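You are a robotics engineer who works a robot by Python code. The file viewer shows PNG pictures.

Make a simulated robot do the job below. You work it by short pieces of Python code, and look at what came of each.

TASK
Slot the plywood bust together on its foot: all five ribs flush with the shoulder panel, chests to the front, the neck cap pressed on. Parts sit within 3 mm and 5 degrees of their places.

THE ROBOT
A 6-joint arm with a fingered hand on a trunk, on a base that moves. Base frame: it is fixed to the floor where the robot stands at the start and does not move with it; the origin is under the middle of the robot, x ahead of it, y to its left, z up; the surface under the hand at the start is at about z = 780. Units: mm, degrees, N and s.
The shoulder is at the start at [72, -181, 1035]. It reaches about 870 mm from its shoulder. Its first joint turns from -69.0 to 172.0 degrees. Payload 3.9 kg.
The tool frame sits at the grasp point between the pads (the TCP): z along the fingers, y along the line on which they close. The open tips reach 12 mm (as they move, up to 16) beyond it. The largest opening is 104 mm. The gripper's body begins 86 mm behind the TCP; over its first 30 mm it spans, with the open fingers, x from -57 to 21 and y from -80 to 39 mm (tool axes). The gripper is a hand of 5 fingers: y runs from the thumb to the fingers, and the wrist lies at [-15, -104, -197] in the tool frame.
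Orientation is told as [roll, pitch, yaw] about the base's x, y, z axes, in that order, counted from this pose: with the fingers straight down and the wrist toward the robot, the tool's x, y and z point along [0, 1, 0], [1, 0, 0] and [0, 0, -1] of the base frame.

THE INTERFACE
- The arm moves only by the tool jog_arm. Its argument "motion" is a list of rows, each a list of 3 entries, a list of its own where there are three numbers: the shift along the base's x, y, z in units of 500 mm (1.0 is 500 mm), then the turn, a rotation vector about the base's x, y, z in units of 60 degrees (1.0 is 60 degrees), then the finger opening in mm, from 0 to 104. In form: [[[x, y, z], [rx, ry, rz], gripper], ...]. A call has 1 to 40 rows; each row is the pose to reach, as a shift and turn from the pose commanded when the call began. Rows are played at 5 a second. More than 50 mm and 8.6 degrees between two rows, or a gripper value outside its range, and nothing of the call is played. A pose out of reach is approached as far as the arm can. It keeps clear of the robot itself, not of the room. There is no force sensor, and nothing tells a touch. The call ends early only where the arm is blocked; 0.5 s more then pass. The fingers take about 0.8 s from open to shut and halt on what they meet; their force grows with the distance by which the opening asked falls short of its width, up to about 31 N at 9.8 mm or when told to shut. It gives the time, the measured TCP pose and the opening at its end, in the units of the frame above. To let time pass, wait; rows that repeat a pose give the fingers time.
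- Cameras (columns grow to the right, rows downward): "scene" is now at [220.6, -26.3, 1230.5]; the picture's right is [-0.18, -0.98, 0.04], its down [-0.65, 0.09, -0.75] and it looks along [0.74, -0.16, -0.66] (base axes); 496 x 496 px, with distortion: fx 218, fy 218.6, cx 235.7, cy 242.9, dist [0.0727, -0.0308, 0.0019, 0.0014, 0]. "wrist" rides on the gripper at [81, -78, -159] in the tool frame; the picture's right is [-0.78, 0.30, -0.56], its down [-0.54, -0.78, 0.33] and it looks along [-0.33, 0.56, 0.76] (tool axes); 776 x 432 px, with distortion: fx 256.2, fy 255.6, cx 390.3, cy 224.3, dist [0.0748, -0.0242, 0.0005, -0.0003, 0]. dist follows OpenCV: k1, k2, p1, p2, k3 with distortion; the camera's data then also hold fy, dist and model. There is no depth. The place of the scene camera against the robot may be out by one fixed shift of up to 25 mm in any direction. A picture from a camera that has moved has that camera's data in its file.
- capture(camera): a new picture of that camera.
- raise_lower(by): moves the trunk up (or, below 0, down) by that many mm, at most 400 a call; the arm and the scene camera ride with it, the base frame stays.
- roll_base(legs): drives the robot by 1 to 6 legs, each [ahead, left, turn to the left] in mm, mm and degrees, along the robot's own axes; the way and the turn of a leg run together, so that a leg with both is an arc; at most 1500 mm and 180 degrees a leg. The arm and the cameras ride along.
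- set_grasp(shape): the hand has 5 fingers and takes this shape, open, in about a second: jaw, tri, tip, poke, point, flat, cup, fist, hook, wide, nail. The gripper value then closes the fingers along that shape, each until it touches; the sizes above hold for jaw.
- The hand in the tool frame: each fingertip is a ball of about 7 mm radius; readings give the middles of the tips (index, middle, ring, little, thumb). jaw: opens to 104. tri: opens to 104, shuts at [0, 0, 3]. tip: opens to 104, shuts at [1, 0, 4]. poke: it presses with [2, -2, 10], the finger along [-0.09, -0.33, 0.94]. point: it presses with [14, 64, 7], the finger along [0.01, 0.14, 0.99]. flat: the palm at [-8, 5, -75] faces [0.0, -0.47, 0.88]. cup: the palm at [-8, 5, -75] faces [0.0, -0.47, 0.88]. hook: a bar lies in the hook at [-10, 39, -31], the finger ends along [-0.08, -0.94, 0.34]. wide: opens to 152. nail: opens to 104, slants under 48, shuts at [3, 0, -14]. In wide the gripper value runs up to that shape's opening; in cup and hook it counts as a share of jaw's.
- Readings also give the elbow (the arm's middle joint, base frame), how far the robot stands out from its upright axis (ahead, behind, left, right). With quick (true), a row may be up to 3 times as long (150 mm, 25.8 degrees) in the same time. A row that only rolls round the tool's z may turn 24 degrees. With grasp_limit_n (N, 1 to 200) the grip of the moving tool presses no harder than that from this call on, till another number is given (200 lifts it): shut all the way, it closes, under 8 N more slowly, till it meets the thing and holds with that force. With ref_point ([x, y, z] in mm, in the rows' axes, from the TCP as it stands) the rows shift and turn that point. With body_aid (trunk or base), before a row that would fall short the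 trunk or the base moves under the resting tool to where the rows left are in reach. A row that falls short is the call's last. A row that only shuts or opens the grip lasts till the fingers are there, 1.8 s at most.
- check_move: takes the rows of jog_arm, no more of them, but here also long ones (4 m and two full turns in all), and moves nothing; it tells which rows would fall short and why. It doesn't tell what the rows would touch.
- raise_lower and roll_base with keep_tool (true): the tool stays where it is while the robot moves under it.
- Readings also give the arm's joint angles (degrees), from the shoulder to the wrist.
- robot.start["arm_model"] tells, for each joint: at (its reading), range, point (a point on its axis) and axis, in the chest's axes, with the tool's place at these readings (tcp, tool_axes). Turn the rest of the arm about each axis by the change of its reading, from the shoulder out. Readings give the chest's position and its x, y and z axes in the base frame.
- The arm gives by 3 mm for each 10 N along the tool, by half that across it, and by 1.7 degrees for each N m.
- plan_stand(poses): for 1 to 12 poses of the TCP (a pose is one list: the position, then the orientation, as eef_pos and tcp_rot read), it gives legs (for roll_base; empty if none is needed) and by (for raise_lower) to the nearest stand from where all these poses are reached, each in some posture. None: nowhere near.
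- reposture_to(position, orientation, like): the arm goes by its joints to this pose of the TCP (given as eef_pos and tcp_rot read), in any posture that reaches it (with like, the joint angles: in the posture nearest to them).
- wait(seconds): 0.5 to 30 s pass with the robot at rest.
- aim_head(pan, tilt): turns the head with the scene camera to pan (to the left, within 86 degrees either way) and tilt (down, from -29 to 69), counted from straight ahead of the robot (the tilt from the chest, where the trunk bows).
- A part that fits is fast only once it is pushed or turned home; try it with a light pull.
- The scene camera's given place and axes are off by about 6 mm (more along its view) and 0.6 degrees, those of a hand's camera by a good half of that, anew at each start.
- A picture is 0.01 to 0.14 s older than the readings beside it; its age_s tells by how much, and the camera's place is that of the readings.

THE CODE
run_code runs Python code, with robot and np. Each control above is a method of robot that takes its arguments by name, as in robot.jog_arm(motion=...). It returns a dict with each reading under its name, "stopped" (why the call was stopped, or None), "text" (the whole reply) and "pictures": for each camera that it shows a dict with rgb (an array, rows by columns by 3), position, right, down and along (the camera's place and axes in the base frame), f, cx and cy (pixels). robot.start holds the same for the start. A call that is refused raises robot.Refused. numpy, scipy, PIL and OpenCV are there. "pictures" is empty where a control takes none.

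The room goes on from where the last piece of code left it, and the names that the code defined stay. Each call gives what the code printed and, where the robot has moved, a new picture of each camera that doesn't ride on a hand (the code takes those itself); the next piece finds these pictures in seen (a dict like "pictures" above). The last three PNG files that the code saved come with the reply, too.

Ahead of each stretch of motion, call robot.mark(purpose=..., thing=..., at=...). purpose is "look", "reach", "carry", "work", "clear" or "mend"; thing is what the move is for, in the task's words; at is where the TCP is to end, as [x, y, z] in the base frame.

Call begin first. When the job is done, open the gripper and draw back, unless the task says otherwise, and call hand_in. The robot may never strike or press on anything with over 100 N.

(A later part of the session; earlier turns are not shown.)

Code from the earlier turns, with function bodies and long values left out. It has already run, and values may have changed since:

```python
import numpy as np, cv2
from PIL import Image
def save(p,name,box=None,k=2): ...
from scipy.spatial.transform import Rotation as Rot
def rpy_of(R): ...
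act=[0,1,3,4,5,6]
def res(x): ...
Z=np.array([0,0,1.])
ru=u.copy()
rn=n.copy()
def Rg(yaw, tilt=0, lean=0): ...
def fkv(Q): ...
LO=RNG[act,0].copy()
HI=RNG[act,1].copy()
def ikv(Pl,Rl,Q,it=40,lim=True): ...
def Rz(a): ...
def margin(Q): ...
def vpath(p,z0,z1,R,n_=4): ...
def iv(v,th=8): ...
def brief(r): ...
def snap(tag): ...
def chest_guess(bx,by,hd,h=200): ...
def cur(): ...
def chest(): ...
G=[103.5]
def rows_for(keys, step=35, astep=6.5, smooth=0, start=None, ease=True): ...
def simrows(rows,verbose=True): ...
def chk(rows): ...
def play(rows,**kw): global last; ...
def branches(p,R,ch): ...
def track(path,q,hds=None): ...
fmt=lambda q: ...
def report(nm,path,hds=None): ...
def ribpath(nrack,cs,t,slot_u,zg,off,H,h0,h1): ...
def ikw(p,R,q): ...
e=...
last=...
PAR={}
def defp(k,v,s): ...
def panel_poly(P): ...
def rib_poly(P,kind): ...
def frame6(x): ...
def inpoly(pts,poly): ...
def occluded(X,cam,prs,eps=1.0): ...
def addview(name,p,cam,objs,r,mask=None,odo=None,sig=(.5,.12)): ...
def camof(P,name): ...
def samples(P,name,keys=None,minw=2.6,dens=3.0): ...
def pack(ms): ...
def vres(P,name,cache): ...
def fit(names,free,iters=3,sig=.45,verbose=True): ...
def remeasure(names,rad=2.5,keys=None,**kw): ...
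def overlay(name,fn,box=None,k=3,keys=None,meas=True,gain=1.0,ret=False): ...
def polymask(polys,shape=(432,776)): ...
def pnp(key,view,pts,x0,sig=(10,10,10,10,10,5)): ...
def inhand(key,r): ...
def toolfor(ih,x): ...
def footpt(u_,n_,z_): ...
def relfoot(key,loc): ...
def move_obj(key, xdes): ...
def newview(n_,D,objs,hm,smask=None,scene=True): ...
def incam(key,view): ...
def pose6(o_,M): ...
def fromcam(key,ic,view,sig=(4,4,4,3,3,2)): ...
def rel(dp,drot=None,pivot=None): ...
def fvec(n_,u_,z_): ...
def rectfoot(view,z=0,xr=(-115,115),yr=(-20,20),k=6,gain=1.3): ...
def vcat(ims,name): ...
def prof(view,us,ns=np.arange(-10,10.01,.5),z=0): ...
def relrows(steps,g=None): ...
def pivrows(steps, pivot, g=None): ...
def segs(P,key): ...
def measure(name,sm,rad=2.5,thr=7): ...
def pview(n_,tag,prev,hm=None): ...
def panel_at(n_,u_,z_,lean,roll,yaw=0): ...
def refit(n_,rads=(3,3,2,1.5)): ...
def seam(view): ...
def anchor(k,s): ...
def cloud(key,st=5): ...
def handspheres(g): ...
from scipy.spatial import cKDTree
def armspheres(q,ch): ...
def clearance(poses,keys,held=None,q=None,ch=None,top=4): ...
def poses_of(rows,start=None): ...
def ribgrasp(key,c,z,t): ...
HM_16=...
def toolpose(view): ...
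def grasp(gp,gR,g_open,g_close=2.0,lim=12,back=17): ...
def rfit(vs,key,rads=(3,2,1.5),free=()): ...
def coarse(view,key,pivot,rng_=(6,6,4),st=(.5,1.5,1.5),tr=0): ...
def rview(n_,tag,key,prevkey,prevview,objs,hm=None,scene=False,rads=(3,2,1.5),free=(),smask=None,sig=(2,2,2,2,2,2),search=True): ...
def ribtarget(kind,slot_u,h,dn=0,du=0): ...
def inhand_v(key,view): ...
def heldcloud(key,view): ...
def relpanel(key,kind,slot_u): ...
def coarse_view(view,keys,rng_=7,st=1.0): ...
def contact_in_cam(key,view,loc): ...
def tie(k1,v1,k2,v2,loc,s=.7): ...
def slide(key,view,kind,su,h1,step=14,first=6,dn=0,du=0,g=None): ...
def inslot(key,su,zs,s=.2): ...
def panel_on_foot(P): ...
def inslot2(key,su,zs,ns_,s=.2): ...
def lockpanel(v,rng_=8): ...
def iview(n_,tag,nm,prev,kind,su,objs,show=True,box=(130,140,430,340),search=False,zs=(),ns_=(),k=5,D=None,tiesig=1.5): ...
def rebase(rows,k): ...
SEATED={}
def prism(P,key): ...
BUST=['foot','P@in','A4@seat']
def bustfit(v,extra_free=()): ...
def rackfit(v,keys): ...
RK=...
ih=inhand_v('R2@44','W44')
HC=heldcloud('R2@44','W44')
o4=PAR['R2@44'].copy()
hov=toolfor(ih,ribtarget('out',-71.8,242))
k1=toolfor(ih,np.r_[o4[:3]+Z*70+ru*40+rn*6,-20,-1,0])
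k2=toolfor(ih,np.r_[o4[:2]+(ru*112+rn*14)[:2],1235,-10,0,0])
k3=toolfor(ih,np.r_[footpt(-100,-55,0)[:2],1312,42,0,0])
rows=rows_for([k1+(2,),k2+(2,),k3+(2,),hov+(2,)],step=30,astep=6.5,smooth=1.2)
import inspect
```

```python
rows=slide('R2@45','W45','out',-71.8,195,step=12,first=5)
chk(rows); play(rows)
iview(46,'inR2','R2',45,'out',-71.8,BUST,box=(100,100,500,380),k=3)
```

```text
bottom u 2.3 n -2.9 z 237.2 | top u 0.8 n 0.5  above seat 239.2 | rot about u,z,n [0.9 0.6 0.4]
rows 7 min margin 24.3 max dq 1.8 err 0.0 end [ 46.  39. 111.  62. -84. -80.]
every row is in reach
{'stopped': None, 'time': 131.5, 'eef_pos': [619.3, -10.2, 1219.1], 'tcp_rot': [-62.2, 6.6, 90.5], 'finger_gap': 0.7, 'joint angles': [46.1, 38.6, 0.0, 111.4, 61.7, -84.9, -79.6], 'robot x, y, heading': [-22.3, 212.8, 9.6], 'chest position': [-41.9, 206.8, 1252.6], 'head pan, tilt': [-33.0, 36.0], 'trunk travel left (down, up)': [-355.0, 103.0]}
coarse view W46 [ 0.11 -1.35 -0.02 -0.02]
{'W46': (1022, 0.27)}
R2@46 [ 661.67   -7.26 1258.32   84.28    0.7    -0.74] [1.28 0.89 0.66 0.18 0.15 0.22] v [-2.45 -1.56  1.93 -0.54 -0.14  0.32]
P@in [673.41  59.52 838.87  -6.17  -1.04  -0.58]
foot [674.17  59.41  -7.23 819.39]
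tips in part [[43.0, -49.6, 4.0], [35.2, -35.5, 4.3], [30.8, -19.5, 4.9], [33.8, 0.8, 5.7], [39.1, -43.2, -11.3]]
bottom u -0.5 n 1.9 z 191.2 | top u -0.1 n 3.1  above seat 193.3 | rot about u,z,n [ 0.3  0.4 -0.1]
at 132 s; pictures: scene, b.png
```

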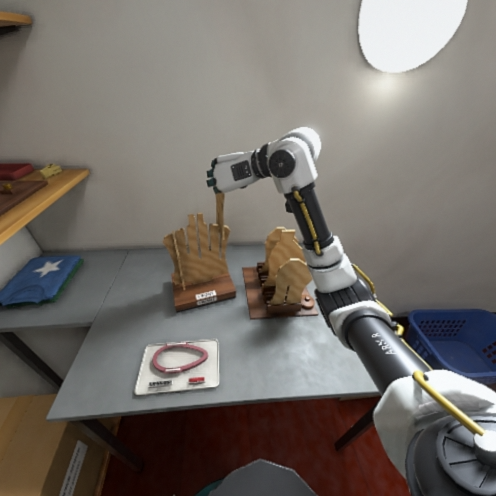

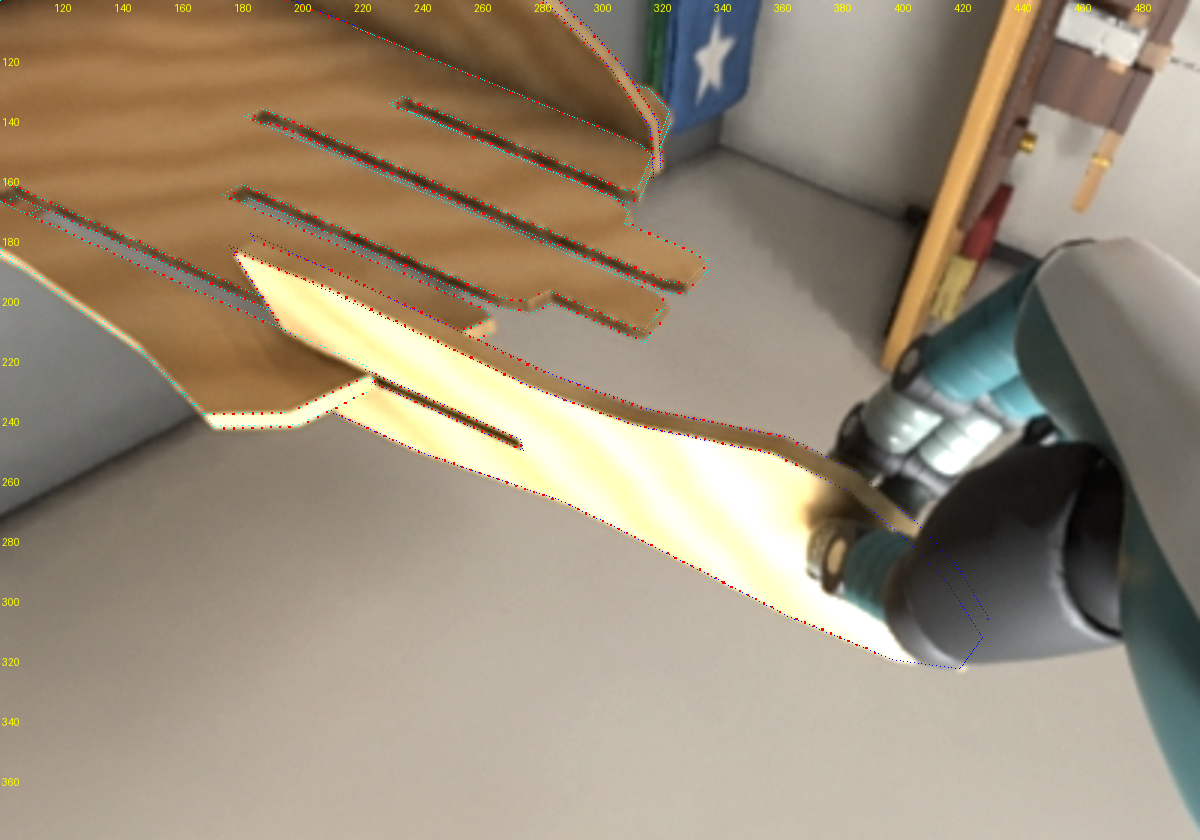

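```python
rows=slide('R2@46','W46','out',-71.8,91,step=18,first=10,dn=0.5)
chk(rows); play(rows)
iview(47,'midR2','R2',46,'out',-71.8,BUST,box=(130,120,450,350),k=4,zs=(-110,-220))
```

```text
bottom u -0.5 n 1.9 z 191.2 | top u -0.1 n 3.1  above seat 193.3 | rot about u,z,n [ 0.3  0.4 -0.1]
rows 11 min margin 30.4 max dq 2.6 err 0.0 end [ 29.  41. 113.  60. -69. -84.]
every row is in reach
{'stopped': None, 'time': 134.1, 'eef_pos': [620.3, -11.2, 1116.8], 'tcp_rot': [-62.7, 6.7, 89.8], 'finger_gap': 0.7, 'joint angles': [29.5, 39.8, 0.0, 113.5, 59.1, -70.4, -84.0], 'robot x, y, heading': [-22.3, 212.8, 9.6], 'chest position': [-42.1, 206.7, 1252.6], 'head pan, tilt': [-33.0, 36.0], 'trunk travel left (down, up)': [-355.0, 103.0]}
coarse view W47 [ 0.108  1.31  -1.35  -1.35 ]
{'W47': (971, 0.23)}
R2@47 [ 657.75  -11.13 1156.43   83.56   -0.01   -1.03] [0.93 0.63 0.49 0.18 0.12 0.2 ] v [ 0.01 -3.29 -1.07  0.28  0.1   0.04]
P@in [674.14  59.43 839.1   -6.45  -1.65   0.07]
foot [674.66  59.1   -6.54 819.4 ]
tips in part [[40.8, -47.7, 3.9], [33.0, -33.5, 4.3], [28.6, -17.6, 5.0], [31.7, 2.7, 6.1], [37.1, -40.4, -11.3]]
bottom u -0.0 n -1.7 z 90.0 | top u 0.2 n 0.8  above seat 92.0 | rot about u,z,n [ 0.6  0.  -0.1]
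at 134 s; pictures: scene, b.png
```

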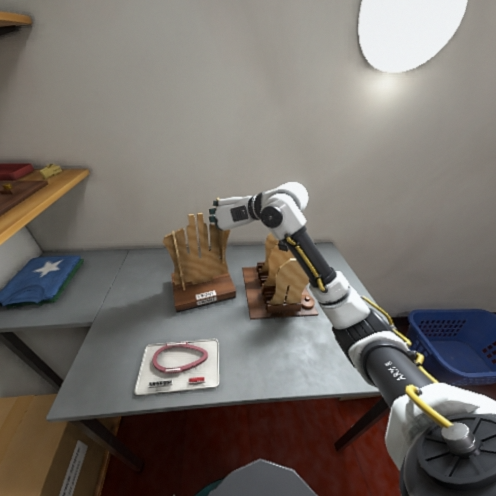

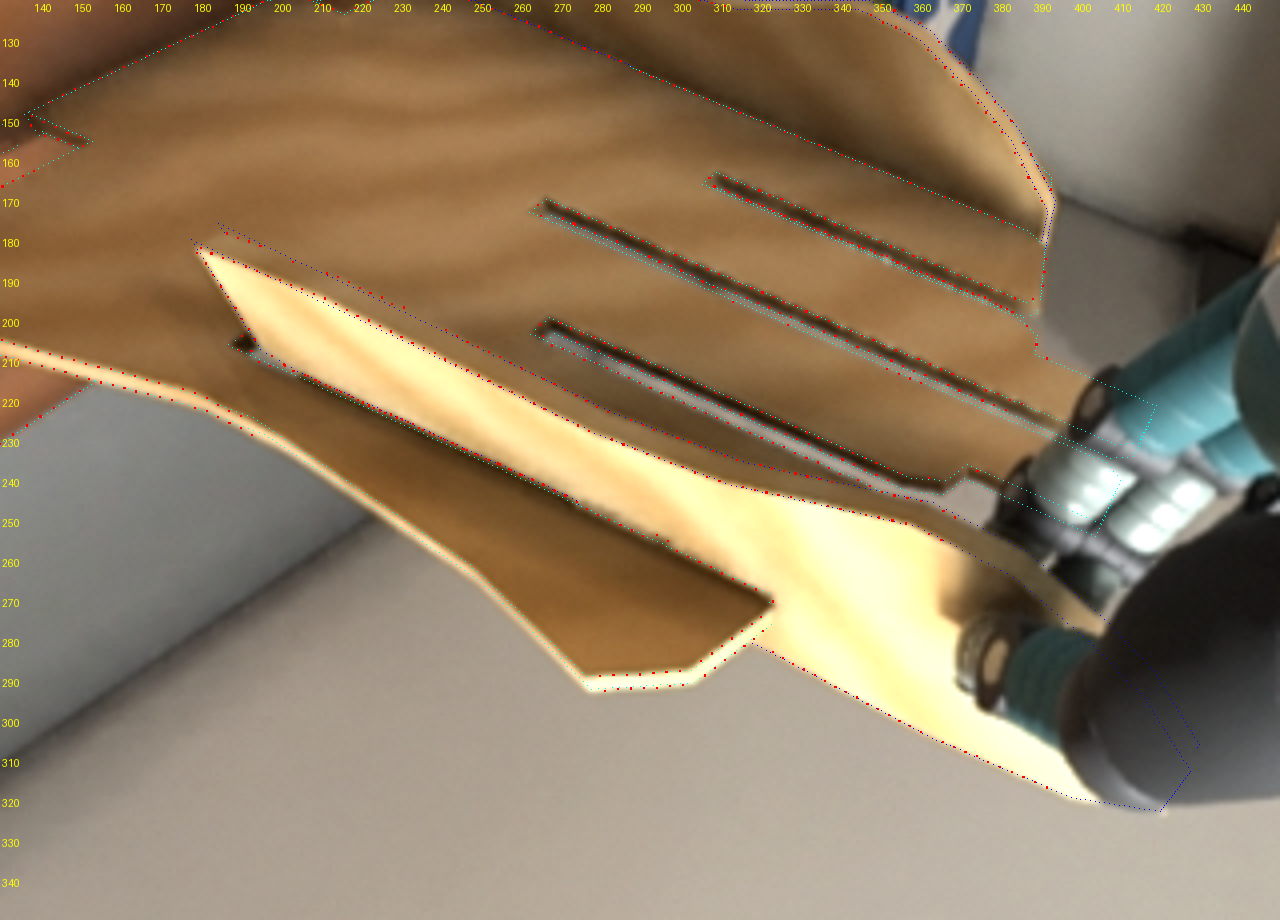

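```python
rows=slide('R2@47','W47','out',-71.8,66,step=9,first=4,dn=0.0)
chk(rows); play(rows)
iview(48,'engR2','R2',47,'out',-71.8,BUST,box=(130,120,450,350),k=4,zs=(-110,-220))
```

```text
bottom u -0.0 n -1.7 z 90.0 | top u 0.2 n 0.8  above seat 92.0 | rot about u,z,n [ 0.6  0.  -0.1]
rows 6 min margin 30.7 max dq 0.9 err 0.0 end [ 25.  40. 113.  59. -66. -86.]
every row is in reach
{'stopped': None, 'time': 135.6, 'eef_pos': [619.2, -9.6, 1089.7], 'tcp_rot': [-63.0, 6.8, 89.8], 'finger_gap': 0.7, 'joint angles': [25.8, 39.2, 0.0, 113.3, 58.1, -67.0, -85.9], 'robot x, y, heading': [-22.3, 212.8, 9.6], 'chest position': [-42.2, 206.7, 1252.5], 'head pan, tilt': [-33.0, 36.0], 'trunk travel left (down, up)': [-355.0, 103.0]}
coarse view W48 [ 0.111 -1.35  -1.35  -0.02 ]
{'W48': (885, 0.22)}
R2@48 [ 656.39  -10.75 1130.89   83.54    0.05   -2.3 ] [0.92 0.6  0.48 0.19 0.12 0.19] v [-1.44 -2.48 -1.51  0.1  -0.14  0.03]
P@in [674.39  59.27 839.38  -6.32  -1.51  -0.01]
foot [675.08  59.02  -6.29 819.44]
tips in part [[41.7, -48.8, 4.6], [33.8, -34.8, 5.0], [30.6, -18.2, 5.5], [31.9, 1.4, 6.7], [37.9, -41.7, -10.6]]
bottom u 0.0 n 0.7 z 64.1 | top u 0.2 n -2.5  above seat 66.2 | rot about u,z,n [-0.8 -0.1 -0. ]
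at 136 s; pictures: scene, b.png
```

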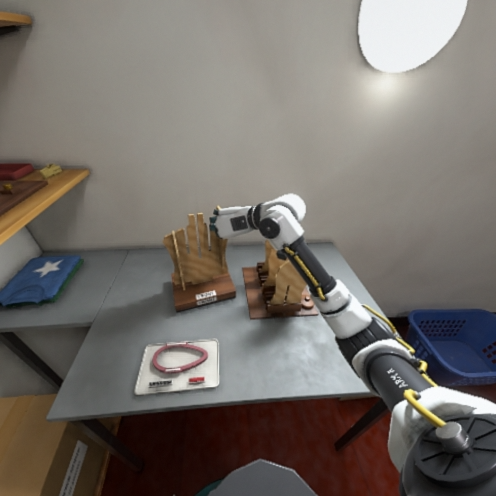

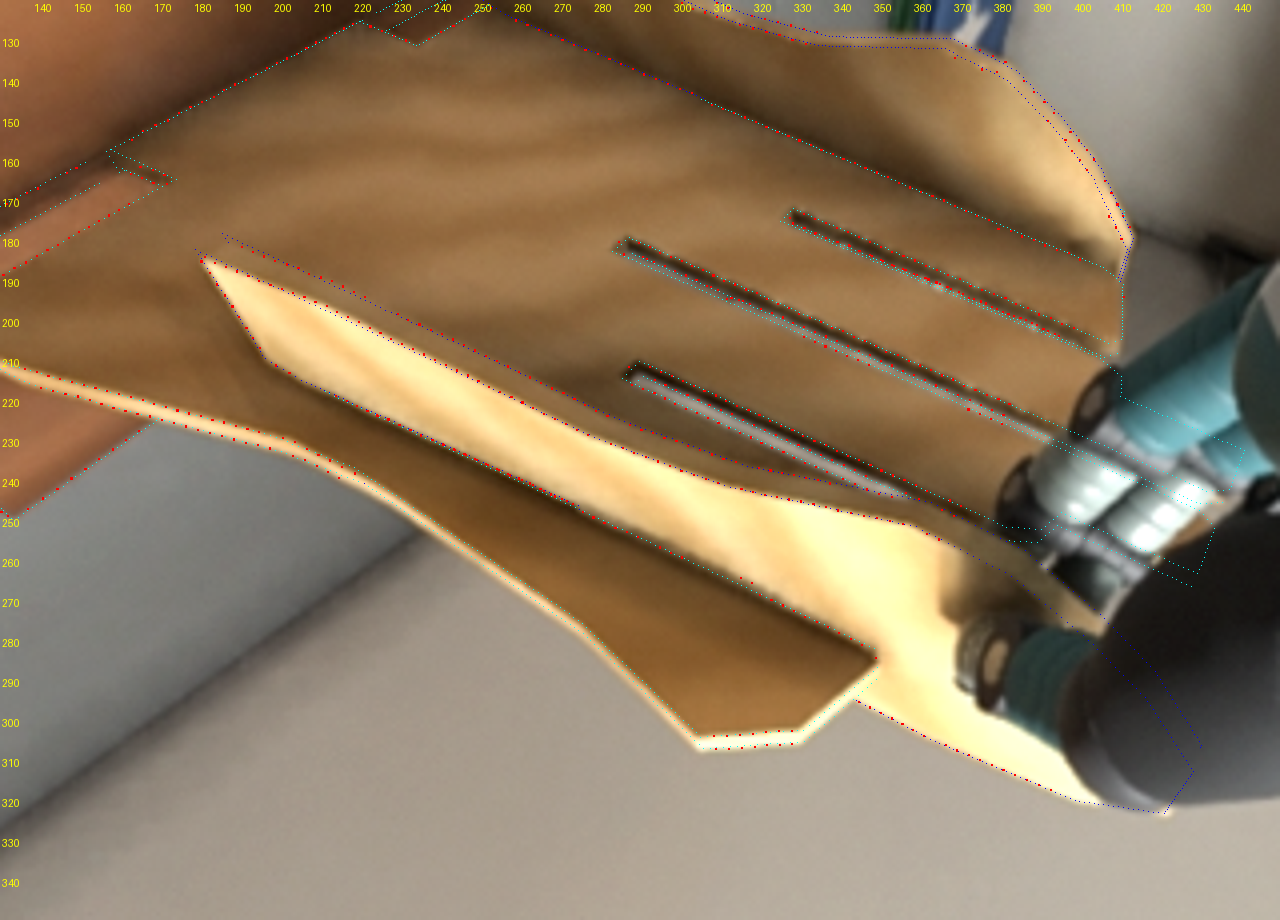

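```python
rows=slide('R2@48','W48','out',-71.8,-2,step=14,first=12,dn=-0.5)
chk(rows); play(rows)
iview(49,'seatR2','R2',48,'out',-71.8,BUST,box=(130,120,450,350),k=4,zs=(-110,-220))
```

```text
bottom u 0.0 n 0.7 z 64.1 | top u 0.2 n -2.5  above seat 66.2 | rot about u,z,n [-0.8 -0.1 -0. ]
rows 10 min margin 31.4 max dq 1.2 err 0.0 end [ 20.  36. 109.  58. -61. -93.]
every row is in reach
{'stopped': None, 'time': 137.9, 'eef_pos': [623.2, -11.3, 1023.3], 'tcp_rot': [-62.7, 6.6, 89.9], 'finger_gap': 0.0, 'joint angles': [20.0, 36.2, 0.0, 109.1, 57.3, -60.6, -92.6], 'robot x, y, heading': [-22.3, 212.8, 9.5], 'chest position': [-42.9, 207.4, 1251.7], 'head pan, tilt': [-33.0, 36.0], 'trunk travel left (down, up)': [-355.0, 103.0]}
coarse view W49 [ 0.115  1.31  -1.35  -1.35 ]
{'W49': (624, 0.15)}
R2@49 [ 663.01  -12.45 1064.14   84.84   -0.17   -1.24] [0.98 0.6  0.55 0.41 0.13 0.21] v [-0.84 -1.75 -1.05  0.    0.04  0.11]
P@in [675.16  58.98 839.4   -6.16  -1.64   0.01]
foot [675.38  58.95  -6.12 819.46]
tips in part [[42.8, -49.0, 5.2], [33.5, -33.4, 6.7], [32.1, -17.7, 7.5], [33.4, 1.3, 7.3], [39.3, -41.7, -10.1]]
bottom u 0.2 n 0.4 z -2.8 | top u -0.5 n 2.0  above seat -0.7 | rot about u,z,n [0.4 1.  0.2]
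at 138 s; pictures: scene, b.png
```

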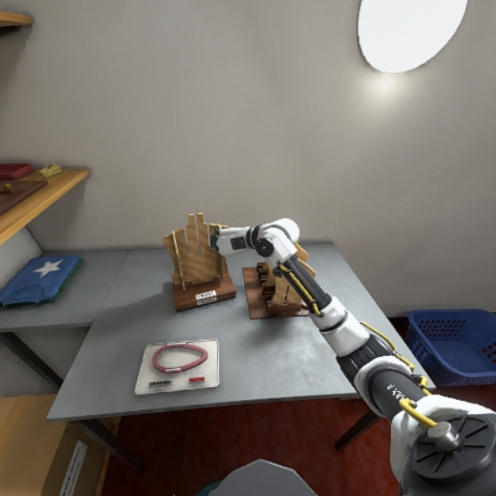

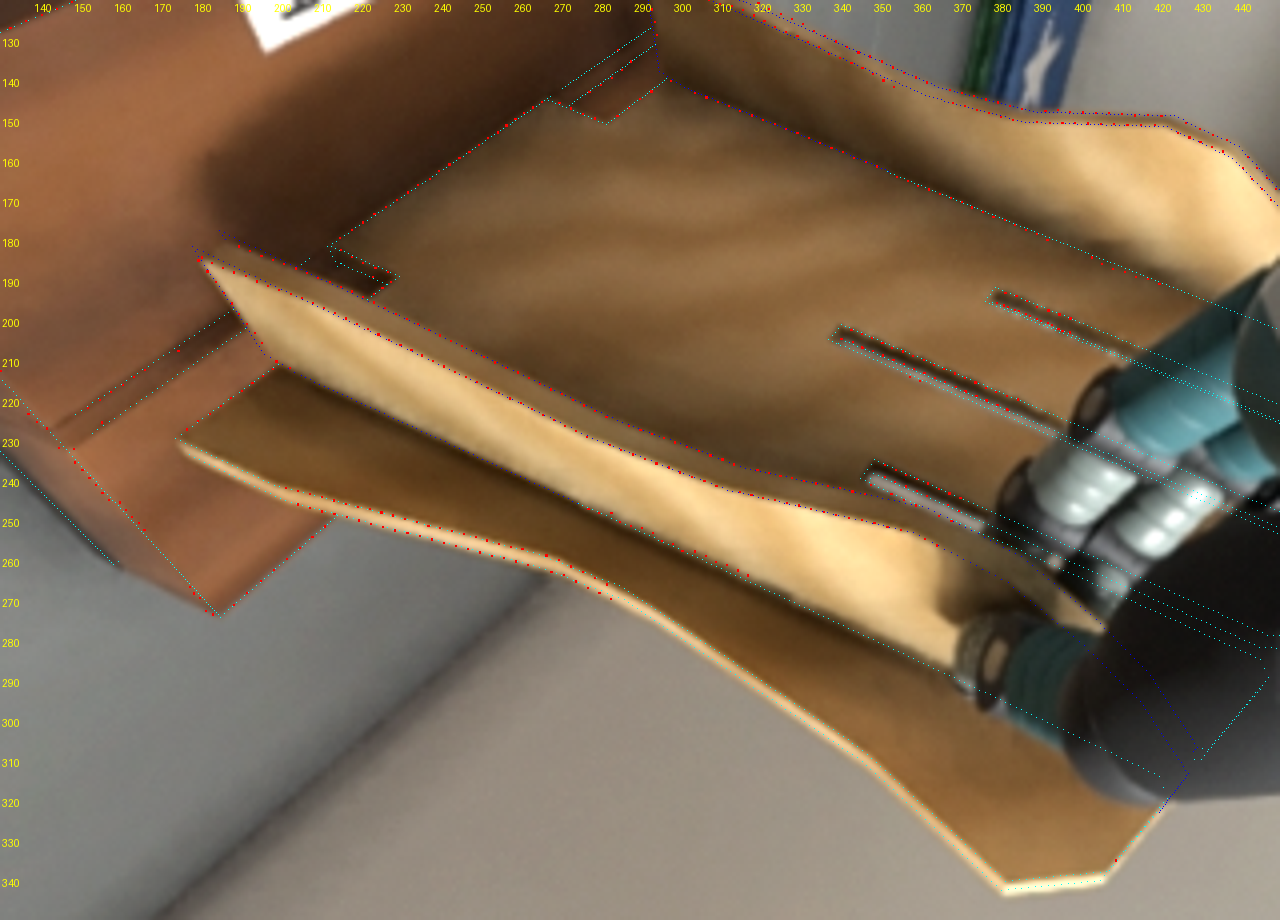

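```python
p,R=cur(); ax=-frame6(PAR['P@in'])[1][:,1]
print(ax, R[:,2])
end=p-R[:,2]*60
robot.mark(purpose='clear',thing='small rib',at=[round(float(x)) for x in end])
rows=relrows([ax*1.0],g=24)+relrows([ax*1.0-R[:,2]*s for s in (8,24,45,60)],g=24)
chk(rows); play(rows)
SEATED['A2@seat']=('out',-71.8); defp('A2@seat',[0],[3]); BUST.append('A2@seat')
```

```text
[ 0.02851477 -0.00291786 -0.99958911] [ 0.88852387 -0.05426672 -0.45560998]
rows 5 min margin 22.0 max dq 4.7 err 0.0 end [ 10.  48. 122.  59. -54. -80.]
every row is in reach
{'stopped': None, 'time': 140.9, 'eef_pos': [569.1, -7.1, 1049.4], 'tcp_rot': [-62.5, 6.4, 90.1], 'finger_gap': 25.4, 'joint angles': [10.4, 47.7, 0.0, 122.7, 58.1, -55.0, -79.4], 'robot x, y, heading': [-22.3, 212.8, 9.5], 'chest position': [-43.3, 207.2, 1251.6], 'head pan, tilt': [-33.0, 36.0], 'trunk travel left (down, up)': [-355.0, 103.0]}
at 141 s; pictures: scene
```

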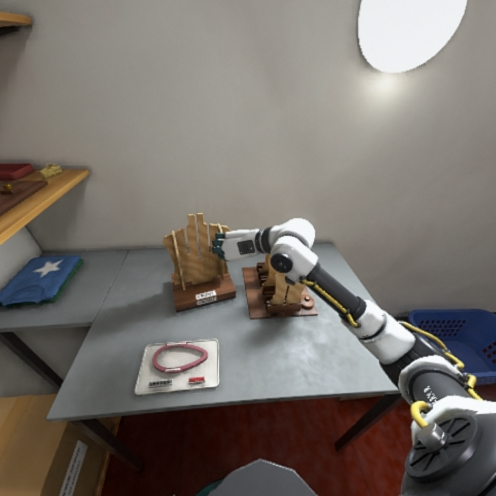

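```python
D=snap('relR2'); newview(50,D,BUST,HM_16,scene=False)
bustfit('W50',['A2@seat'])
overlay('W50','b.png',(130,100,500,380),3,gain=1.1)
save(D['W']['rgb'],'a.png') if False else Image.fromarray(D['W']['rgb']).save('a.png')
```

```text
coarse view W50 [ 0.112 -0.02  -0.02  -4.01 ]
{'W50': (509, 0.23)}
P [675.3   59.08 839.    -5.28  -1.62   0.03] foot [675.56  59.01  -5.98 819.46] v [-0.15 -0.46 -0.83  0.01  0.26  0.05] {'A2@seat': array([1.14])}
at 141 s; pictures: b.png, a.png
```

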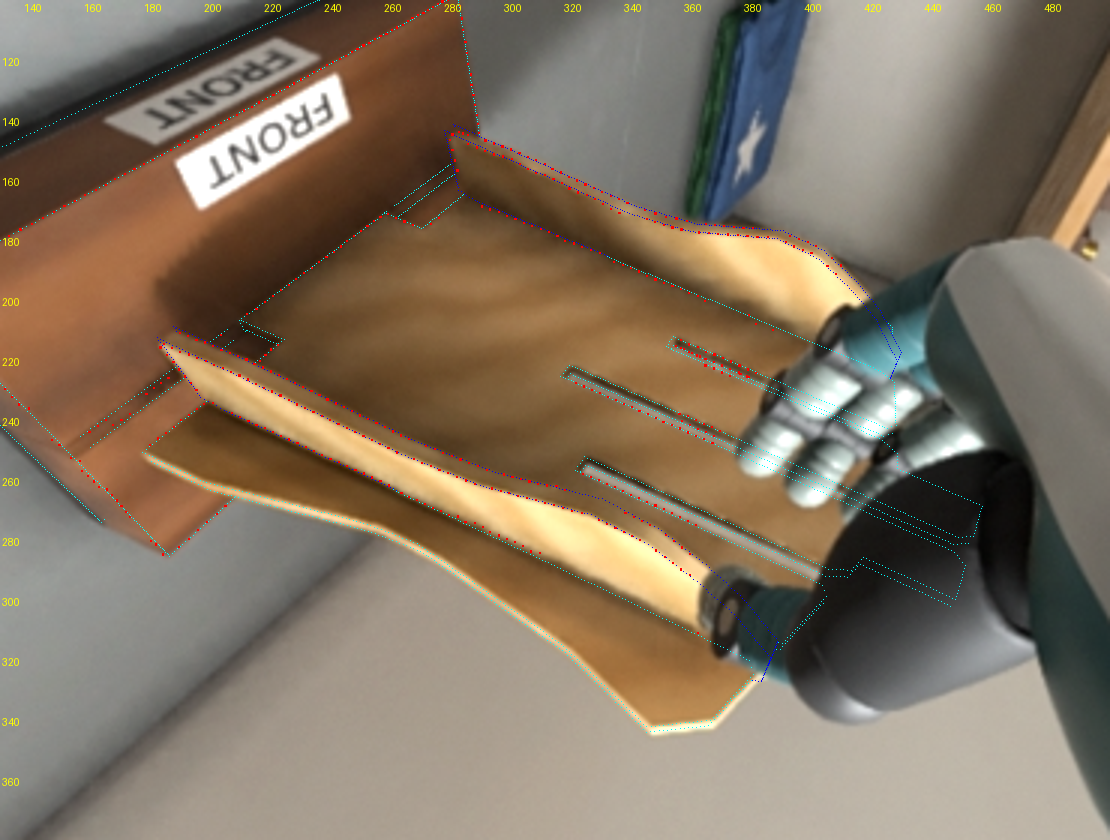

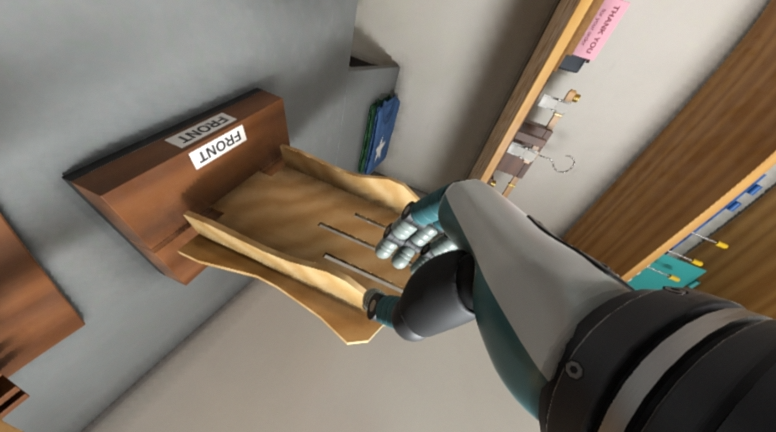

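```python
PAR['P@in'][3]=-6.15; PAR['P@in'][4]=-1.55; PAR['A2@seat'][:]=0
BX,BY=last['robot x, y, heading'][:2]
print(LO,HI,act,last['joint angles'],last['elbow'] if 'elbow' in last else last.keys())
print(PAR['mid'].round(1)); print(PAR['ctr'].round(1))
for k in RK: print(k,PAR[k].round(2))
```

```text
[ -66.  -23.    2. -164. -115. -172.] [170. 147. 144. 164. 115. 172.] [0, 1, 3, 4, 5, 6] [10.4, 47.7, 0.0, 122.7, 58.1, -55.0, -79.4] [131.1, -194.1, 1034.3]
[  12.7    0.    45.6  -26.8   74.9  -57.7   77.7  -79.7   58.3 -113.8   49.8 -147.5   54.4 -194.7   56.  -240.   -56.  -240.   -52.2 -200.   -37.6 -148.7  -39.  -119.6  -45.7  -66.6  -38.   -30.2
  -11.2    0. ]
[  22.1    0.    21.8  -36.4   82.5  -99.9   86.9 -118.2   65.  -153.5   54.2 -187.2   60.4 -235.    62.  -280.   -62.  -280.   -57.7 -240.1  -41.  -188.1  -42.4 -159.8  -51.3 -108.8  -43.   -70.5
  -21.4  -35.7  -21.3    0. ]
R1@rack [ 463.6  -171.99 1026.07  160.92    0.12    0.45]
R3@rack [ 538.4  -197.8  1066.59  160.75    0.21    0.09]
R5@rack [ 618.61 -223.29 1025.64  161.26   -1.75   -0.34]
at 141 s; pictures: none, as the robot has not moved
```

```python
def handclear(p,R,g,keys):
    S,N=handspheres(g); C_=S[:,:3]@R.T+p; out={}
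    for k in keys:
        d=TREES[k].query(C_)[0]-S[:,3]; j=d.argmin(); out[k]=(round(float(d[j]),1),str(N[j]))
    return out
SEATED['A5@seat']=('mid',35.9); defp('A5@seat',[0],[3]); SEATED['A1@seat']=('mid',-35.9); defp('A1@seat',[0],[3]); SEATED['A3@seat']=('ctr',0); defp('A3@seat',[0],[3])
TREES={k:cKDTree(cloud(k)) for k in BUST+RK+['A5@seat','A1@seat','A3@seat']}
def seatpose(kind,su,key,gp,gR,h=0):
    o_,M=frame6(PAR[key]); ih=(gR.T@(o_-gp),gR.T@M); return toolfor(ih,ribtarget(kind,su,h))
for t in (50,60):
  for c,z in ((30,-36),(36,-42),(42,-50),(50,-58),(56,-66),(58,-74)):
    gp,gR=ribgrasp('R5@rack',c,z,t); o_,M=frame6(PAR['R5@rack'])
    tips=(np.array([[6,7,4],[-11,7,4],[-27,8,0],[-42,10,-12],[0,-8,3]])@gR.T+gp-o_)@M
    pL,RL=seatpose('mid',35.9,'R5@rack',gp,gR); pR,RR=seatpose('mid',-35.9,'R5@rack',gp,gR)
    print(t,c,z,tips[:,:2].round(0).tolist()); print('    L',handclear(pL,RL,2,['P@in','A4@seat']),handclear(pL,RL,16,['A4@seat']),' R',handclear(pR,RR,2,['A2@seat','A5@seat']),handclear(pR,RR,16,['A2@seat']))
```

```text
50 30 -36 [[23.0, -34.0], [34.0, -47.0], [47.0, -56.0], [66.0, -60.0], [28.0, -38.0]]
    L {'P@in': (13.1, 'index'), 'A4@seat': (8.0, 'thumb')} {'A4@seat': (2.1, 'thumb')}  R {'A2@seat': (10.5, 'middle'), 'A5@seat': (32.2, 'thumbbase')} {'A2@seat': (5.0, 'middle')}
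50 36 -42 [[29.0, -40.0], [40.0, -53.0], [53.0, -62.0], [72.0, -66.0], [34.0, -44.0]]
    L {'P@in': (19.2, 'index'), 'A4@seat': (8.7, 'thumb')} {'A4@seat': (2.7, 'thumb')}  R {'A2@seat': (10.9, 'index'), 'A5@seat': (32.3, 'thumbbase')} {'A2@seat': (5.5, 'index')}
50 42 -50 [[35.0, -48.0], [46.0, -61.0], [59.0, -70.0], [78.0, -74.0], [40.0, -52.0]]
    L {'P@in': (25.1, 'index'), 'A4@seat': (9.1, 'thumb')} {'A4@seat': (3.1, 'thumb')}  R {'A2@seat': (10.9, 'index'), 'A5@seat': (31.7, 'thumbbase')} {'A2@seat': (5.5, 'index')}
50 50 -58 [[43.0, -56.0], [54.0, -69.0], [67.0, -78.0], [86.0, -82.0], [48.0, -60.0]]
    L {'P@in': (33.1, 'index'), 'A4@seat': (10.8, 'thumb')} {'A4@seat': (5.1, 'thumb')}  R {'A2@seat': (12.0, 'index'), 'A5@seat': (31.8, 'thumbbase')} {'A2@seat': (6.7, 'index')}
50 56 -66 [[49.0, -64.0], [60.0, -77.0], [73.0, -86.0], [92.0, -90.0], [54.0, -68.0]]
    L {'P@in': (39.1, 'index'), 'A4@seat': (12.6, 'thumb')} {'A4@seat': (7.1, 'thumb')}  R {'A2@seat': (12.7, 'index'), 'A5@seat': (31.3, 'thumbbase')} {'A2@seat': (7.3, 'index')}
50 58 -74 [[51.0, -72.0], [62.0, -85.0], [75.0, -94.0], [94.0, -98.0], [56.0, -76.0]]
    L {'P@in': (41.1, 'index'), 'A4@seat': (13.4, 'thumb')} {'A4@seat': (7.9, 'thumb')}  R {'A2@seat': (12.9, 'index'), 'A5@seat': (29.5, 'thumbbase')} {'A2@seat': (7.8, 'index')}
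60 30 -36 [[24.0, -33.0], [32.0, -47.0], [44.0, -59.0], [62.0, -66.0], [27.0, -38.0]]
    L {'P@in': (13.5, 'index'), 'A4@seat': (8.0, 'thumb')} {'A4@seat': (2.1, 'thumb')}  R {'A2@seat': (9.5, 'middle'), 'A5@seat': (31.8, 'thumbbase')} {'A2@seat': (4.2, 'middle')}
60 36 -42 [[30.0, -39.0], [38.0, -53.0], [50.0, -65.0], [68.0, -72.0], [33.0, -44.0]]
    L {'P@in': (19.5, 'index'), 'A4@seat': (8.7, 'thumb')} {'A4@seat': (2.7, 'thumb')}  R {'A2@seat': (10.5, 'middle'), 'A5@seat': (31.9, 'thumbbase')} {'A2@seat': (5.1, 'middle')}
60 42 -50 [[36.0, -47.0], [44.0, -61.0], [56.0, -73.0], [74.0, -80.0], [39.0, -52.0]]
    L {'P@in': (25.5, 'index'), 'A4@seat': (9.3, 'thumb')} {'A4@seat': (3.3, 'thumb')}  R {'A2@seat': (11.0, 'middle'), 'A5@seat': (31.3, 'thumbbase')} {'A2@seat': (5.8, 'middle')}
60 50 -58 [[44.0, -55.0], [52.0, -69.0], [64.0, -81.0], [82.0, -88.0], [47.0, -60.0]]
    L {'P@in': (33.6, 'index'), 'A4@seat': (10.9, 'thumb')} {'A4@seat': (5.1, 'thumb')}  R {'A2@seat': (12.6, 'index'), 'A5@seat': (31.5, 'thumbbase')} {'A2@seat': (7.2, 'index')}
60 56 -66 [[50.0, -63.0], [58.0, -77.0], [70.0, -89.0], [88.0, -96.0], [53.0, -68.0]]
    L {'P@in': (39.5, 'index'), 'A4@seat': (13.3, 'thumb')} {'A4@seat': (7.5, 'thumb')}  R {'A2@seat': (13.4, 'index'), 'A5@seat': (31.0, 'thumbbase')} {'A2@seat': (8.0, 'index')}
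60 58 -74 [[52.0, -71.0], [60.0, -85.0], [72.0, -97.0], [90.0, -104.0], [55.0, -76.0]]
    L {'P@in': (41.6, 'index'), 'A4@seat': (14.0, 'thumb')} {'A4@seat': (8.3, 'thumb')}  R {'A2@seat': (13.9, 'index'), 'A5@seat': (30.4, 'thumbbase')} {'A2@seat': (8.6, 'index')}
at 141 s; pictures: none, as the robot has not moved
```

```python
def interp(keys,step=25,astep=5):
    out=[keys[0]]
    for (pa,Ra),(pb,Rb) in zip(keys[:-1],keys[1:]):
        rv=Rot.from_matrix(Rb@Ra.T).as_rotvec(); n_=int(max(np.linalg.norm(pb-pa)/step,np.degrees(np.linalg.norm(rv))/astep,1))+1
        for s in np.arange(1,n_+1)/n_: out.append((pa+(pb-pa)*s,Rot.from_rotvec(rv*s).as_matrix()@Ra))
    return out
up=np.array([0,0,1.])
for t in (45,55,65):
  gp,gR=ribgrasp('R5@rack',36,-43,t)
  ph,Rh=seatpose('mid',35.9,'R5@rack',gp,gR,256); ps,Rs_=seatpose('mid',35.9,'R5@rack',gp,gR,0)
  print('t',t,gp.round(0),ph.round(0),rpy_of(Rh).round(0) if hasattr(rpy_of(Rh),'round') else rpy_of(Rh))
  for hd in (9.6,15,20):
    for nm,ps_ in (('pick',[(gp-gR[:,2]*42,gR),(gp,gR),(gp+up*70,gR)]),('place',[(ph,Rh),(ps,Rs_),(ps-Rs_[:,2]*60,Rs_)])):
        path=interp(ps_); report('  hd %.0f %s'%(hd,nm),path,[hd]*len(path))
```

```text
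t 45 [ 606. -257.  982.] [ 631.  100. 1290.] [ 46.  -2. -96.]
  hd 10 pick
      30   61   60   90  -61   11 ->   30   62   69   86  -61   21  minmargin 53 at 5 j4; dq 3 err 0
     -65  115   56   51   44  120 ->  -52  112   63   37   37  128  minmargin -2 at 2 j0; dq 9 err 0
      38   58   31  -83   65  163 ->   36   59   41  -86   64  174  minmargin -2 at 5 j5; dq 4 err 0
  hd 10 place
      71  -18   68  -65 -103   99 ->   38  -24   83  -72  -88  110  minmargin -1 at 14 j1; dq 4 err 0
      69  -11   91  114  111 -101 ->   36  -17  106  113   96  -89  minmargin 4 at 0 j4; dq 4 err 0
  hd 15 pick
      10   75   63  112  -49    9 ->    7   81   71  112  -44   18  minmargin 51 at 5 j3; dq 4 err 0
      20   66   36  -65   59  163 ->   17   70   46  -66   57  173  minmargin -1 at 5 j5; dq 3 err 0
     -54  102   57   35   41  126 ->  -38   98   61   10   36  142  minmargin 6 at 2 j0; dq 13 err 0
     -60  115   40 -143  -51  -36 ->  -40  113   54 -164  -40  -25  minmargin -1 at 5 j3; dq 11 err 0
  hd 15 place
      69  -12   73  -65 -106   96 ->   37  -18   87  -69  -92  109  minmargin 5 at 14 j1; dq 4 err 0
      67   -5   96  114  114 -104 ->   35   -9  110  116  101  -89  minmargin 1 at 0 j4; dq 4 err 0
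  hd 20 pick
     -23   82   48  -13   44  149 ->  -30   90   55   -7   38  154  minmargin 14 at 2 j5; dq 20 err 33
     -20   81   47  -17   45  151 ->  -30   90   55   -7   38  154  minmargin 14 at 2 j5; dq 20 err 33
  hd 20 place
      68   -7   77  -64 -108   94 ->   35  -12   92  -66  -96  109  minmargin 6 at 0 j4; dq 4 err 0
t 55 [ 606. -257.  982.] [ 631.  100. 1290.] [ 56.  -2. -96.]
  hd 10 pick
      35   60   48  100  -63    3 ->   30   62   63   99  -59   16  minmargin 47 at 0 j2; dq 4 err 0
      45   55   15  -77   69  153 ->   37   57   35  -75   65  169  minmargin 3 at 5 j5; dq 6 err 0
  hd 10 place
      64  -20   75  -70  -95  103 ->   30  -26   87  -78  -77  119  minmargin -3 at 14 j1; dq 5 err 0
      62  -14   99  113  102  -97 ->   28  -20  111  110   83  -82  minmargin 2 at 14 j1; dq 5 err 0
  hd 15 pick
      18   71   51  120  -56    0 ->   10   78   64  124  -47   10  minmargin 40 at 5 j3; dq 3 err 0
      28   62   24  -60   66  156 ->   18   67   41  -56   59  168  minmargin 3 at 5 j5; dq 4 err 0
  hd 15 place
      63  -14   80  -68  -97  101 ->   29  -20   91  -75  -81  118  minmargin 3 at 14 j1; dq 4 err 0
      61   -7  103  114  106  -98 ->   27  -12  115  113   90  -81  minmargin 9 at 0 j4; dq 5 err 0
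  hd 20 pick
      -3   82   48  149  -50  -11 ->  -18   95   56  172  -41  -16  minmargin -10 at 4 j3; dq 17 err 21
     -60   97   52   46   52  123 ->  -29   86   54    1   43  149  minmargin 3 at 2 j0; dq 28 err 20
       5   69   31  -37   60  154 ->   -6   76   46  -29   50  163  minmargin 9 at 5 j5; dq 12 err 21
  hd 20 place
      62   -8   84  -67 -100   99 ->   28  -14   95  -71  -86  117  minmargin 9 at 14 j1; dq 4 err 0
      60    0  107  116  110 -100 ->   26   -4  118  117   97  -80  minmargin 5 at 0 j4; dq 4 err 0
t 65 [ 606. -257.  982.] [ 631.  100. 1290.] [ 66.  -2. -96.]
  hd 10 pick
      53   55   21  100  -72  -11 ->   31   62   56  110  -59   10  minmargin 19 at 0 j2; dq 15 err 0
  hd 10 place
      58  -22   80  -74  -85  109 ->   23  -26   88  -85  -67  131  minmargin -3 at 14 j1; dq 5 err 0
      56  -16  104  111   92  -91 ->   21  -23  113  106   71  -72  minmargin -0 at 14 j1; dq 5 err 0
  hd 15 pick
      61   61    5   98  -76  -19 ->   94   60  -17   71  -72  -26  minmargin -20 at 5 j2; dq 8 err 0
      31   65   34  121  -66   -7 ->   14   74   57  132  -52    4  minmargin 31 at 5 j3; dq 7 err 0
  hd 15 place
      57  -16   85  -72  -88  107 ->   22  -20   93  -81  -71  129  minmargin 2 at 14 j1; dq 5 err 0
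      55   -8  108  114   96  -92 ->   20  -15  116  110   78  -71  minmargin 8 at 14 j1; dq 5 err 0
  hd 20 pick
      14   73   34  140  -63  -12 ->  -11   87   51  170  -50  -13  minmargin -6 at 5 j3; dq 10 err 0
  hd 20 place
      56   -9   89  -70  -91  105 ->   21  -14   96  -77  -76  129  minmargin 8 at 14 j1; dq 4 err 0
      55    0  112  116  101  -93 ->   19   -6  120  113   85  -70  minmargin 13 at 0 j4; dq 5 err 0
at 141 s; pictures: none, as the robot has not moved
```

```python
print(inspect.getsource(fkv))
def fkw(q,ch=None):
    cp,cR=ch or chest(); p,R,_,_=fkv(np.array(q,float)[None]); return cp+cR@p[0],cR@R[0]
def ikq(p,R,q,ch=None):
    cp,cR=ch or chest(); Q,e=ikv((cR.T@(p-cp))[None],(cR.T@R)[None],np.array(q,float)[None],it=40,lim=False); return Q[0],e[0]
q0=np.array(last['joint angles'])[act]
gp,gR=ribgrasp('R5@rack',36,-43,52); pre=gp-gR[:,2]*42
q1,e=ikq(pre,gR,[35,60,48,100,-63,3]); print(q1.round(0),e)
for s in np.linspace(0,1,9):
    p,R=fkw(q0+(q1-q0)*s); print(round(s,2),p.round(0),np.round(rpy_of(R)),R[:,2].round(2))
print('rot',Rot.from_matrix(gR@cur()[1].T).as_rotvec(degrees=True))
```

```text
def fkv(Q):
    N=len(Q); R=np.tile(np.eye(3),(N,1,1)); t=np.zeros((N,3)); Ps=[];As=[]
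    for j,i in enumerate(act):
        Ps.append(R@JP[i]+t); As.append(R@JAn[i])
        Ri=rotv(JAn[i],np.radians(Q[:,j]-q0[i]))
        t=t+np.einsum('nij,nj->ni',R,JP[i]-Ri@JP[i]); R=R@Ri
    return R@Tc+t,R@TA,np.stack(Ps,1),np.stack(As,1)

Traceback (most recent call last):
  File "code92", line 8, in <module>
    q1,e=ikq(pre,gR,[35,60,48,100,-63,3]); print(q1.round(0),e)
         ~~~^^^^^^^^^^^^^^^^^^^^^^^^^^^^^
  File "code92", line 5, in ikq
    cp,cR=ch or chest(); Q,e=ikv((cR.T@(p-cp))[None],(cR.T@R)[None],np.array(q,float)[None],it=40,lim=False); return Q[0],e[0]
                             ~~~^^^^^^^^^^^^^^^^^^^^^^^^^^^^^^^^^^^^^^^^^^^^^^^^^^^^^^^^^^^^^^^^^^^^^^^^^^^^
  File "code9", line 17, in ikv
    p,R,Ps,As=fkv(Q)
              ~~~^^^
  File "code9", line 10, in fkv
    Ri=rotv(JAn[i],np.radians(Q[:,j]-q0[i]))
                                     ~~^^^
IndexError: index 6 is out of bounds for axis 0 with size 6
at 141 s; pictures: none, as the robot has not moved
```

```python
am=robot.start['arm_model']; print(am if len(str(am))<2500 else str(am)[:2500])
```

```text
{'at': [65.6, 112.21, 0.0, 126.15, 116.43, -89.61, 33.0], 'range': [[-66.0, 170.0], [-23.0, 147.0], [0.0, 0.0], [2.0, 144.0], [-164.0, 164.0], [-115.0, 115.0], [-172.0, 172.0]], 'point': [[38.8, -107.7, 1.3], [38.7, -177.4, 1.5], [4.4, -269.3, 17.3], [-63.2, -483.4, 81.4], [-12.3, -452.6, 163.6], [119.5, -391.3, 322.2], [162.1, -391.5, 287.4]], 'axis': [[-0.0009, -1.0, 0.0036], [-0.4124, -0.0029, -0.911], [0.0, 0.0, 0.0], [-0.8431, 0.3802, 0.3804], [0.5366, 0.548, 0.6417], [0.3435, -0.8364, 0.4271], [0.7744, -0.0051, -0.6327]], 'slides': [False, False, False, False, False, False, False], 'tcp': [267.9, -377.5, 155.3], 'tool_axes': [[0.0013, 1.0, -0.0064], [0.9714, 0.0002, 0.2376], [0.2376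, -0.0065, -0.9713]]}
at 141 s; pictures: none, as the robot has not moved
```

```python
q0=np.array(am['at'],float)
qn=np.array(last['joint angles'])[act]; print(fkw(qn)[0].round(1),cur()[0])
gp,gR=ribgrasp('R5@rack',36,-43,52); pre=gp-gR[:,2]*42
qa,e=ikq(pre,gR,[35,60,48,100,-63,3]); print(qa.round(0),e)
for s in np.linspace(0,1,9):
    p,R=fkw(qn+(qa-qn)*s); print(round(s,2),p.round(0),np.round(rpy_of(R)),R[:,2].round(2))
print('rot',Rot.from_matrix(gR@cur()[1].T).as_rotvec(degrees=True))
```

```text
[ 567.8   -4.1 1052.7] [ 569.1   -7.1 1049.4]
[ 35.  61.  51.  98. -63.   5.] 2.6809898955989996e-13
0.0 [ 568.   -4. 1053.] [-63.   7.  90.] [ 0.89 -0.05 -0.46]
0.12 [ 585.  -45. 1026.] [-50.  -2.  81.] [ 0.76 -0.1  -0.64]
0.25 [ 596.  -84. 1005.] [-37.  -9.  70.] [ 0.61 -0.09 -0.79]
0.38 [ 602. -122.  991.] [-23. -15.  56.] [ 0.45 -0.02 -0.89]
0.5 [ 604. -158.  984.] [ -8. -18.  40.] [ 0.32  0.09 -0.94]
0.62 [ 604. -191.  983.] [  8. -18.  24.] [ 0.22  0.25 -0.94]
0.75 [ 602. -223.  987.] [ 24. -14.   8.] [ 0.17  0.43 -0.89]
0.88 [ 599. -255.  996.] [38. -8. -7.] [ 0.18  0.6  -0.77]
1.0 [ 595. -288. 1008.] [ 52.   0. -19.] [ 0.25  0.75 -0.62]
rot [107.70820412  71.61357186 -71.82559132]
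at 141 s; pictures: none, as the robot has not moved
```

```python
def emu(poses,dh,g=2):
    # rows for check_move that emulate a base turn by dh
    p0,Rs=cur(); c=np.array([BX,BY,0]); out=[]; 
    for p,R in poses:
        p2=c+Rz(-dh)@(p-c); R2=Rz(-dh)@R
        out.append([list(map(float,(p2-p0)/500)),list(map(float,Rot.from_matrix(R2@Rs.T).as_rotvec(degrees=True)/60)),float(g)])
    return out
t=52
gp,gR=ribgrasp('R5@rack',36,-43,t); pre=gp-gR[:,2]*42
ph,Rh=seatpose('mid',35.9,'R5@rack',gp,gR,256); ps,Rs_=seatpose('mid',35.9,'R5@rack',gp,gR,0)
for dh in (0,5,10):
    seq=[(np.array([580,-170,1125.]),fkw(qn+(qa-qn)*.5)[1]),(pre,gR),(gp,gR),(gp+up*70,gR),(np.array([610,-170,1250.]),Rg(-45,t)),(np.array([620,-40,1295.]),Rg(-72,t)),(ph,Rh),((ph+ps)/2,Rh),(ps,Rs_),(ps-Rs_[:,2]*60,Rs_)]
    r=robot.check_move(motion=emu(seq,dh)); print(dh,r['text'][:600]); 
    path=interp([cur()]+seq); o=track(path,qn,[9.6]*1+[9.6+dh]*(len(path)-1)); print(o[::6].round(0)); print(o[-1].round(0), margin(o[:,:6]).min())
```

```text
0 would fall short: row 7, 8, 9, 10 (row 7: joint 5 at its end (1 is at the shoulder); short by 68.0 mm and 169.0 degrees; no clear posture reaches the last pose from here; it does with the base 71.0 mm ahead and 71.0 to the left; it does with the tool turned by [9.0, -1.0, 12.0] degrees about the base axes; with body_aid the robot looks for a place from which the rows are in reach)
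fingertips at the last pose, as now bent (base frame): [[596.0, 85.0, 1073.0], [586.0, 86.0, 1059.0], [572.0, 87.0, 1048.0], [554.0, 86.0, 1044.0], [596.0, 124.0, 1067.0]]
[[  11.   46.  122.   58.  -56.  -81.    0.]
 [  13.   63.  116.   70.  -51.  -51.    0.]
 [  22.   69.  104.   83.  -58.  -33.    0.]
 [  27.   68.   89.   90.  -63.  -19.    0.]
 [  26.   66.   75.   97.  -60.   -7.    0.]
 [  32.   62.   57.   98.  -62.    4.    0.]
 [  30.   63.   65.   95.  -60.   18.    0.]
 [  19.   77.   99.   70.  -49.   76.    0.]
 [  53.   32.  108.   14. -100.   83.    0.]
 [  64.   -9.   90.  -50.  -99.   85.    0.]
 [  58.  -21.   77.  -70.  -93.  106.    0.]
 [  43.  -21.   77.  -71.  -84.  117.    0.]
 [  33.  -26.   86.  -77.  -81.  116.    0.]]
[ 33. -26.  86. -77. -81. 116.   0.] -2.6444674653423696
5 would fall short: row 1, 2, 3, 4, 5, 6, 7, 8, 9, 10 (row 1: the arm can't take that pose from this posture; short by 151.0 mm and 50.0 degrees; another posture of the arm reaches the last pose; with body_aid the robot looks for a place from which the rows are in reach)
fingertips at the last pose, as now bent (base frame): [[583.0, 32.0, 1073.0], [573.0, 34.0, 1059.0], [559.0, 36.0, 1048.0], [541.0, 36.0, 1044.0], [586.0, 71.0, 1067.0]]
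[[ 11.  46. 122.  58. -56. -81.   0.]
 [ -9.  94. 120.  80. -17. -41.  61.]
 [ -5. 101. 108.  98. -23. -23.  47.]
 [ -5. 102.  85. 138. -34. -37.  20.]
 [  0.  88.  74. 131. -42. -19.   0.]
 [ 15.  74.  59. 118. -53.   1.   0.]
 [ 11.  78.  67. 118. -48.  14.   0.]
 [ 16.  79. 103.  72. -49.  80.  94.]
 [  2. 109. 117.  49. -54. 142.   0.]
 [-18. 172. 116.  80. -48. 191.   0.]
 [-33. 195. 106. 105. -49. 197.   0.]
 [-48. 192. 106.  90. -51. 218.   0.]
 [-47. 197. 115.  88. -49. 228.   0.]]
[-47. 197. 115.  88. -49. 228.   0.] -56.23867694154055
10 would fall short: row 1, 2, 3, 4, 5, 6, 7, 8, 9, 10 (row 1: the arm can't take that pose from this posture; short by 220.0 mm and 62.0 degrees; another posture of the arm reaches the last pose; with body_aid the robot looks for a place from which the rows are in reach)
fingertips at the last pose, as now bent (base frame): [[565.0, -20.0, 1073.0], [555.0, -18.0, 1059.0], [542.0, -14.0, 1048.0], [524.0, -12.0, 1044.0], [571.0, 19.0, 1067.0]]
[[  11.   46.  122.   58.  -56.  -81.    0.]
 [ -10.   95.  124.   83.  -18.  -41.  143.]
 [  13.   77.  111.   79.  -50.  -17.  120.]
 [ -13.  108.   91.  122.  -21.  -14.   96.]
 [ -13.   99.   66.  164.  -37.  -42.   62.]
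 [ -13.   89.   53.  158.  -46.  -17.    0.]
 [ -31.  103.   54.  190.  -42.  -26.   29.]
 [  -3.  101.  108.   80.  -28.   92.  189.]
 [  28.   77.  119.   43.  -85.  116.   23.]
 [  61.    4.   99.  -46. -106.   84.    0.]
 [  55.   -9.   86.  -66.  -99.  102.    0.]
 [  39.   -9.   86.  -65.  -91.  116.    0.]
 [  31.  -14.   95.  -70.  -89.  115.    0.]]
[ 31. -14.  95. -70. -89. 115.   0.] -29.460873271661114
at 141 s; pictures: scene
```

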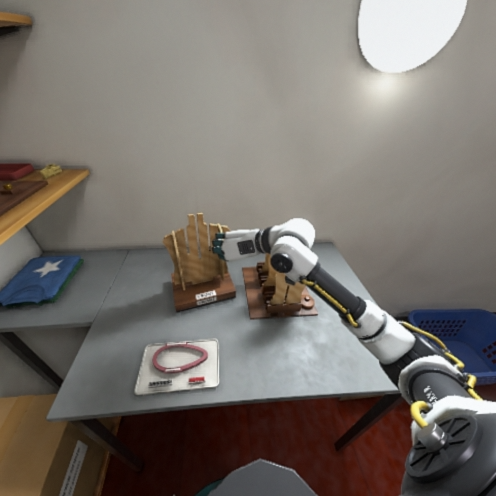

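```python
def Rs_at(s): return fkw(qn+(qa-qn)*s)[1]
keys=[(np.array([562,-45,1092.]),Rs_at(.14),26),(np.array([572,-130,1118.]),Rs_at(.42),32),(np.array([586,-220,1108.]),Rs_at(.72),38),(np.array([592,-280,1062.]),Rs_at(.94),40),(pre,gR,40)]
rows=rows_for(keys,step=35,astep=7,smooth=2.0)
o=simrows(rows); print(o[::3].round(0)); chk(rows)
clearance(poses_of(rows),BUST+RK,top=6)
print(pre.round(1))
```

```text
rows 24 min margin 21.8 max dq 8.8 err 0.0 end [ 35.  61.  51.  98. -63.   5.]
[[ 10.  51. 122.  60. -54. -76.   0.]
 [ 13.  64. 120.  69. -53. -53.   0.]
 [ 17.  70. 113.  79. -54. -39.   0.]
 [ 23.  71. 103.  85. -59. -28.   0.]
 [ 26.  70.  93.  89. -62. -18.   0.]
 [ 31.  68.  82.  91. -66.  -8.   0.]
 [ 32.  67.  70.  94. -66.   0.   0.]
 [ 34.  63.  57.  97. -64.   5.   0.]]
rows 24 min margin 21.8 max dq 8.8 err 0.0 end [ 35.  61.  51.  98. -63.   5.]
every row is in reach
joint margin 22 [('R5@rack', (23.4, 'middle', 23)), ('R3@rack', (30.6, 'thumb', 12)), ('A2@seat', (45.3, 'middle', 0)), ('P@in', (71.8, 'ring', 0)), ('R1@rack', (92.2, 'camera', 0)), ('A4@seat', (133.9, 'ring', 0))] q [ 35.  61.  51.  98. -63.   5.]
[ 595.2 -288.1 1008.3]
at 141 s; pictures: scene
```

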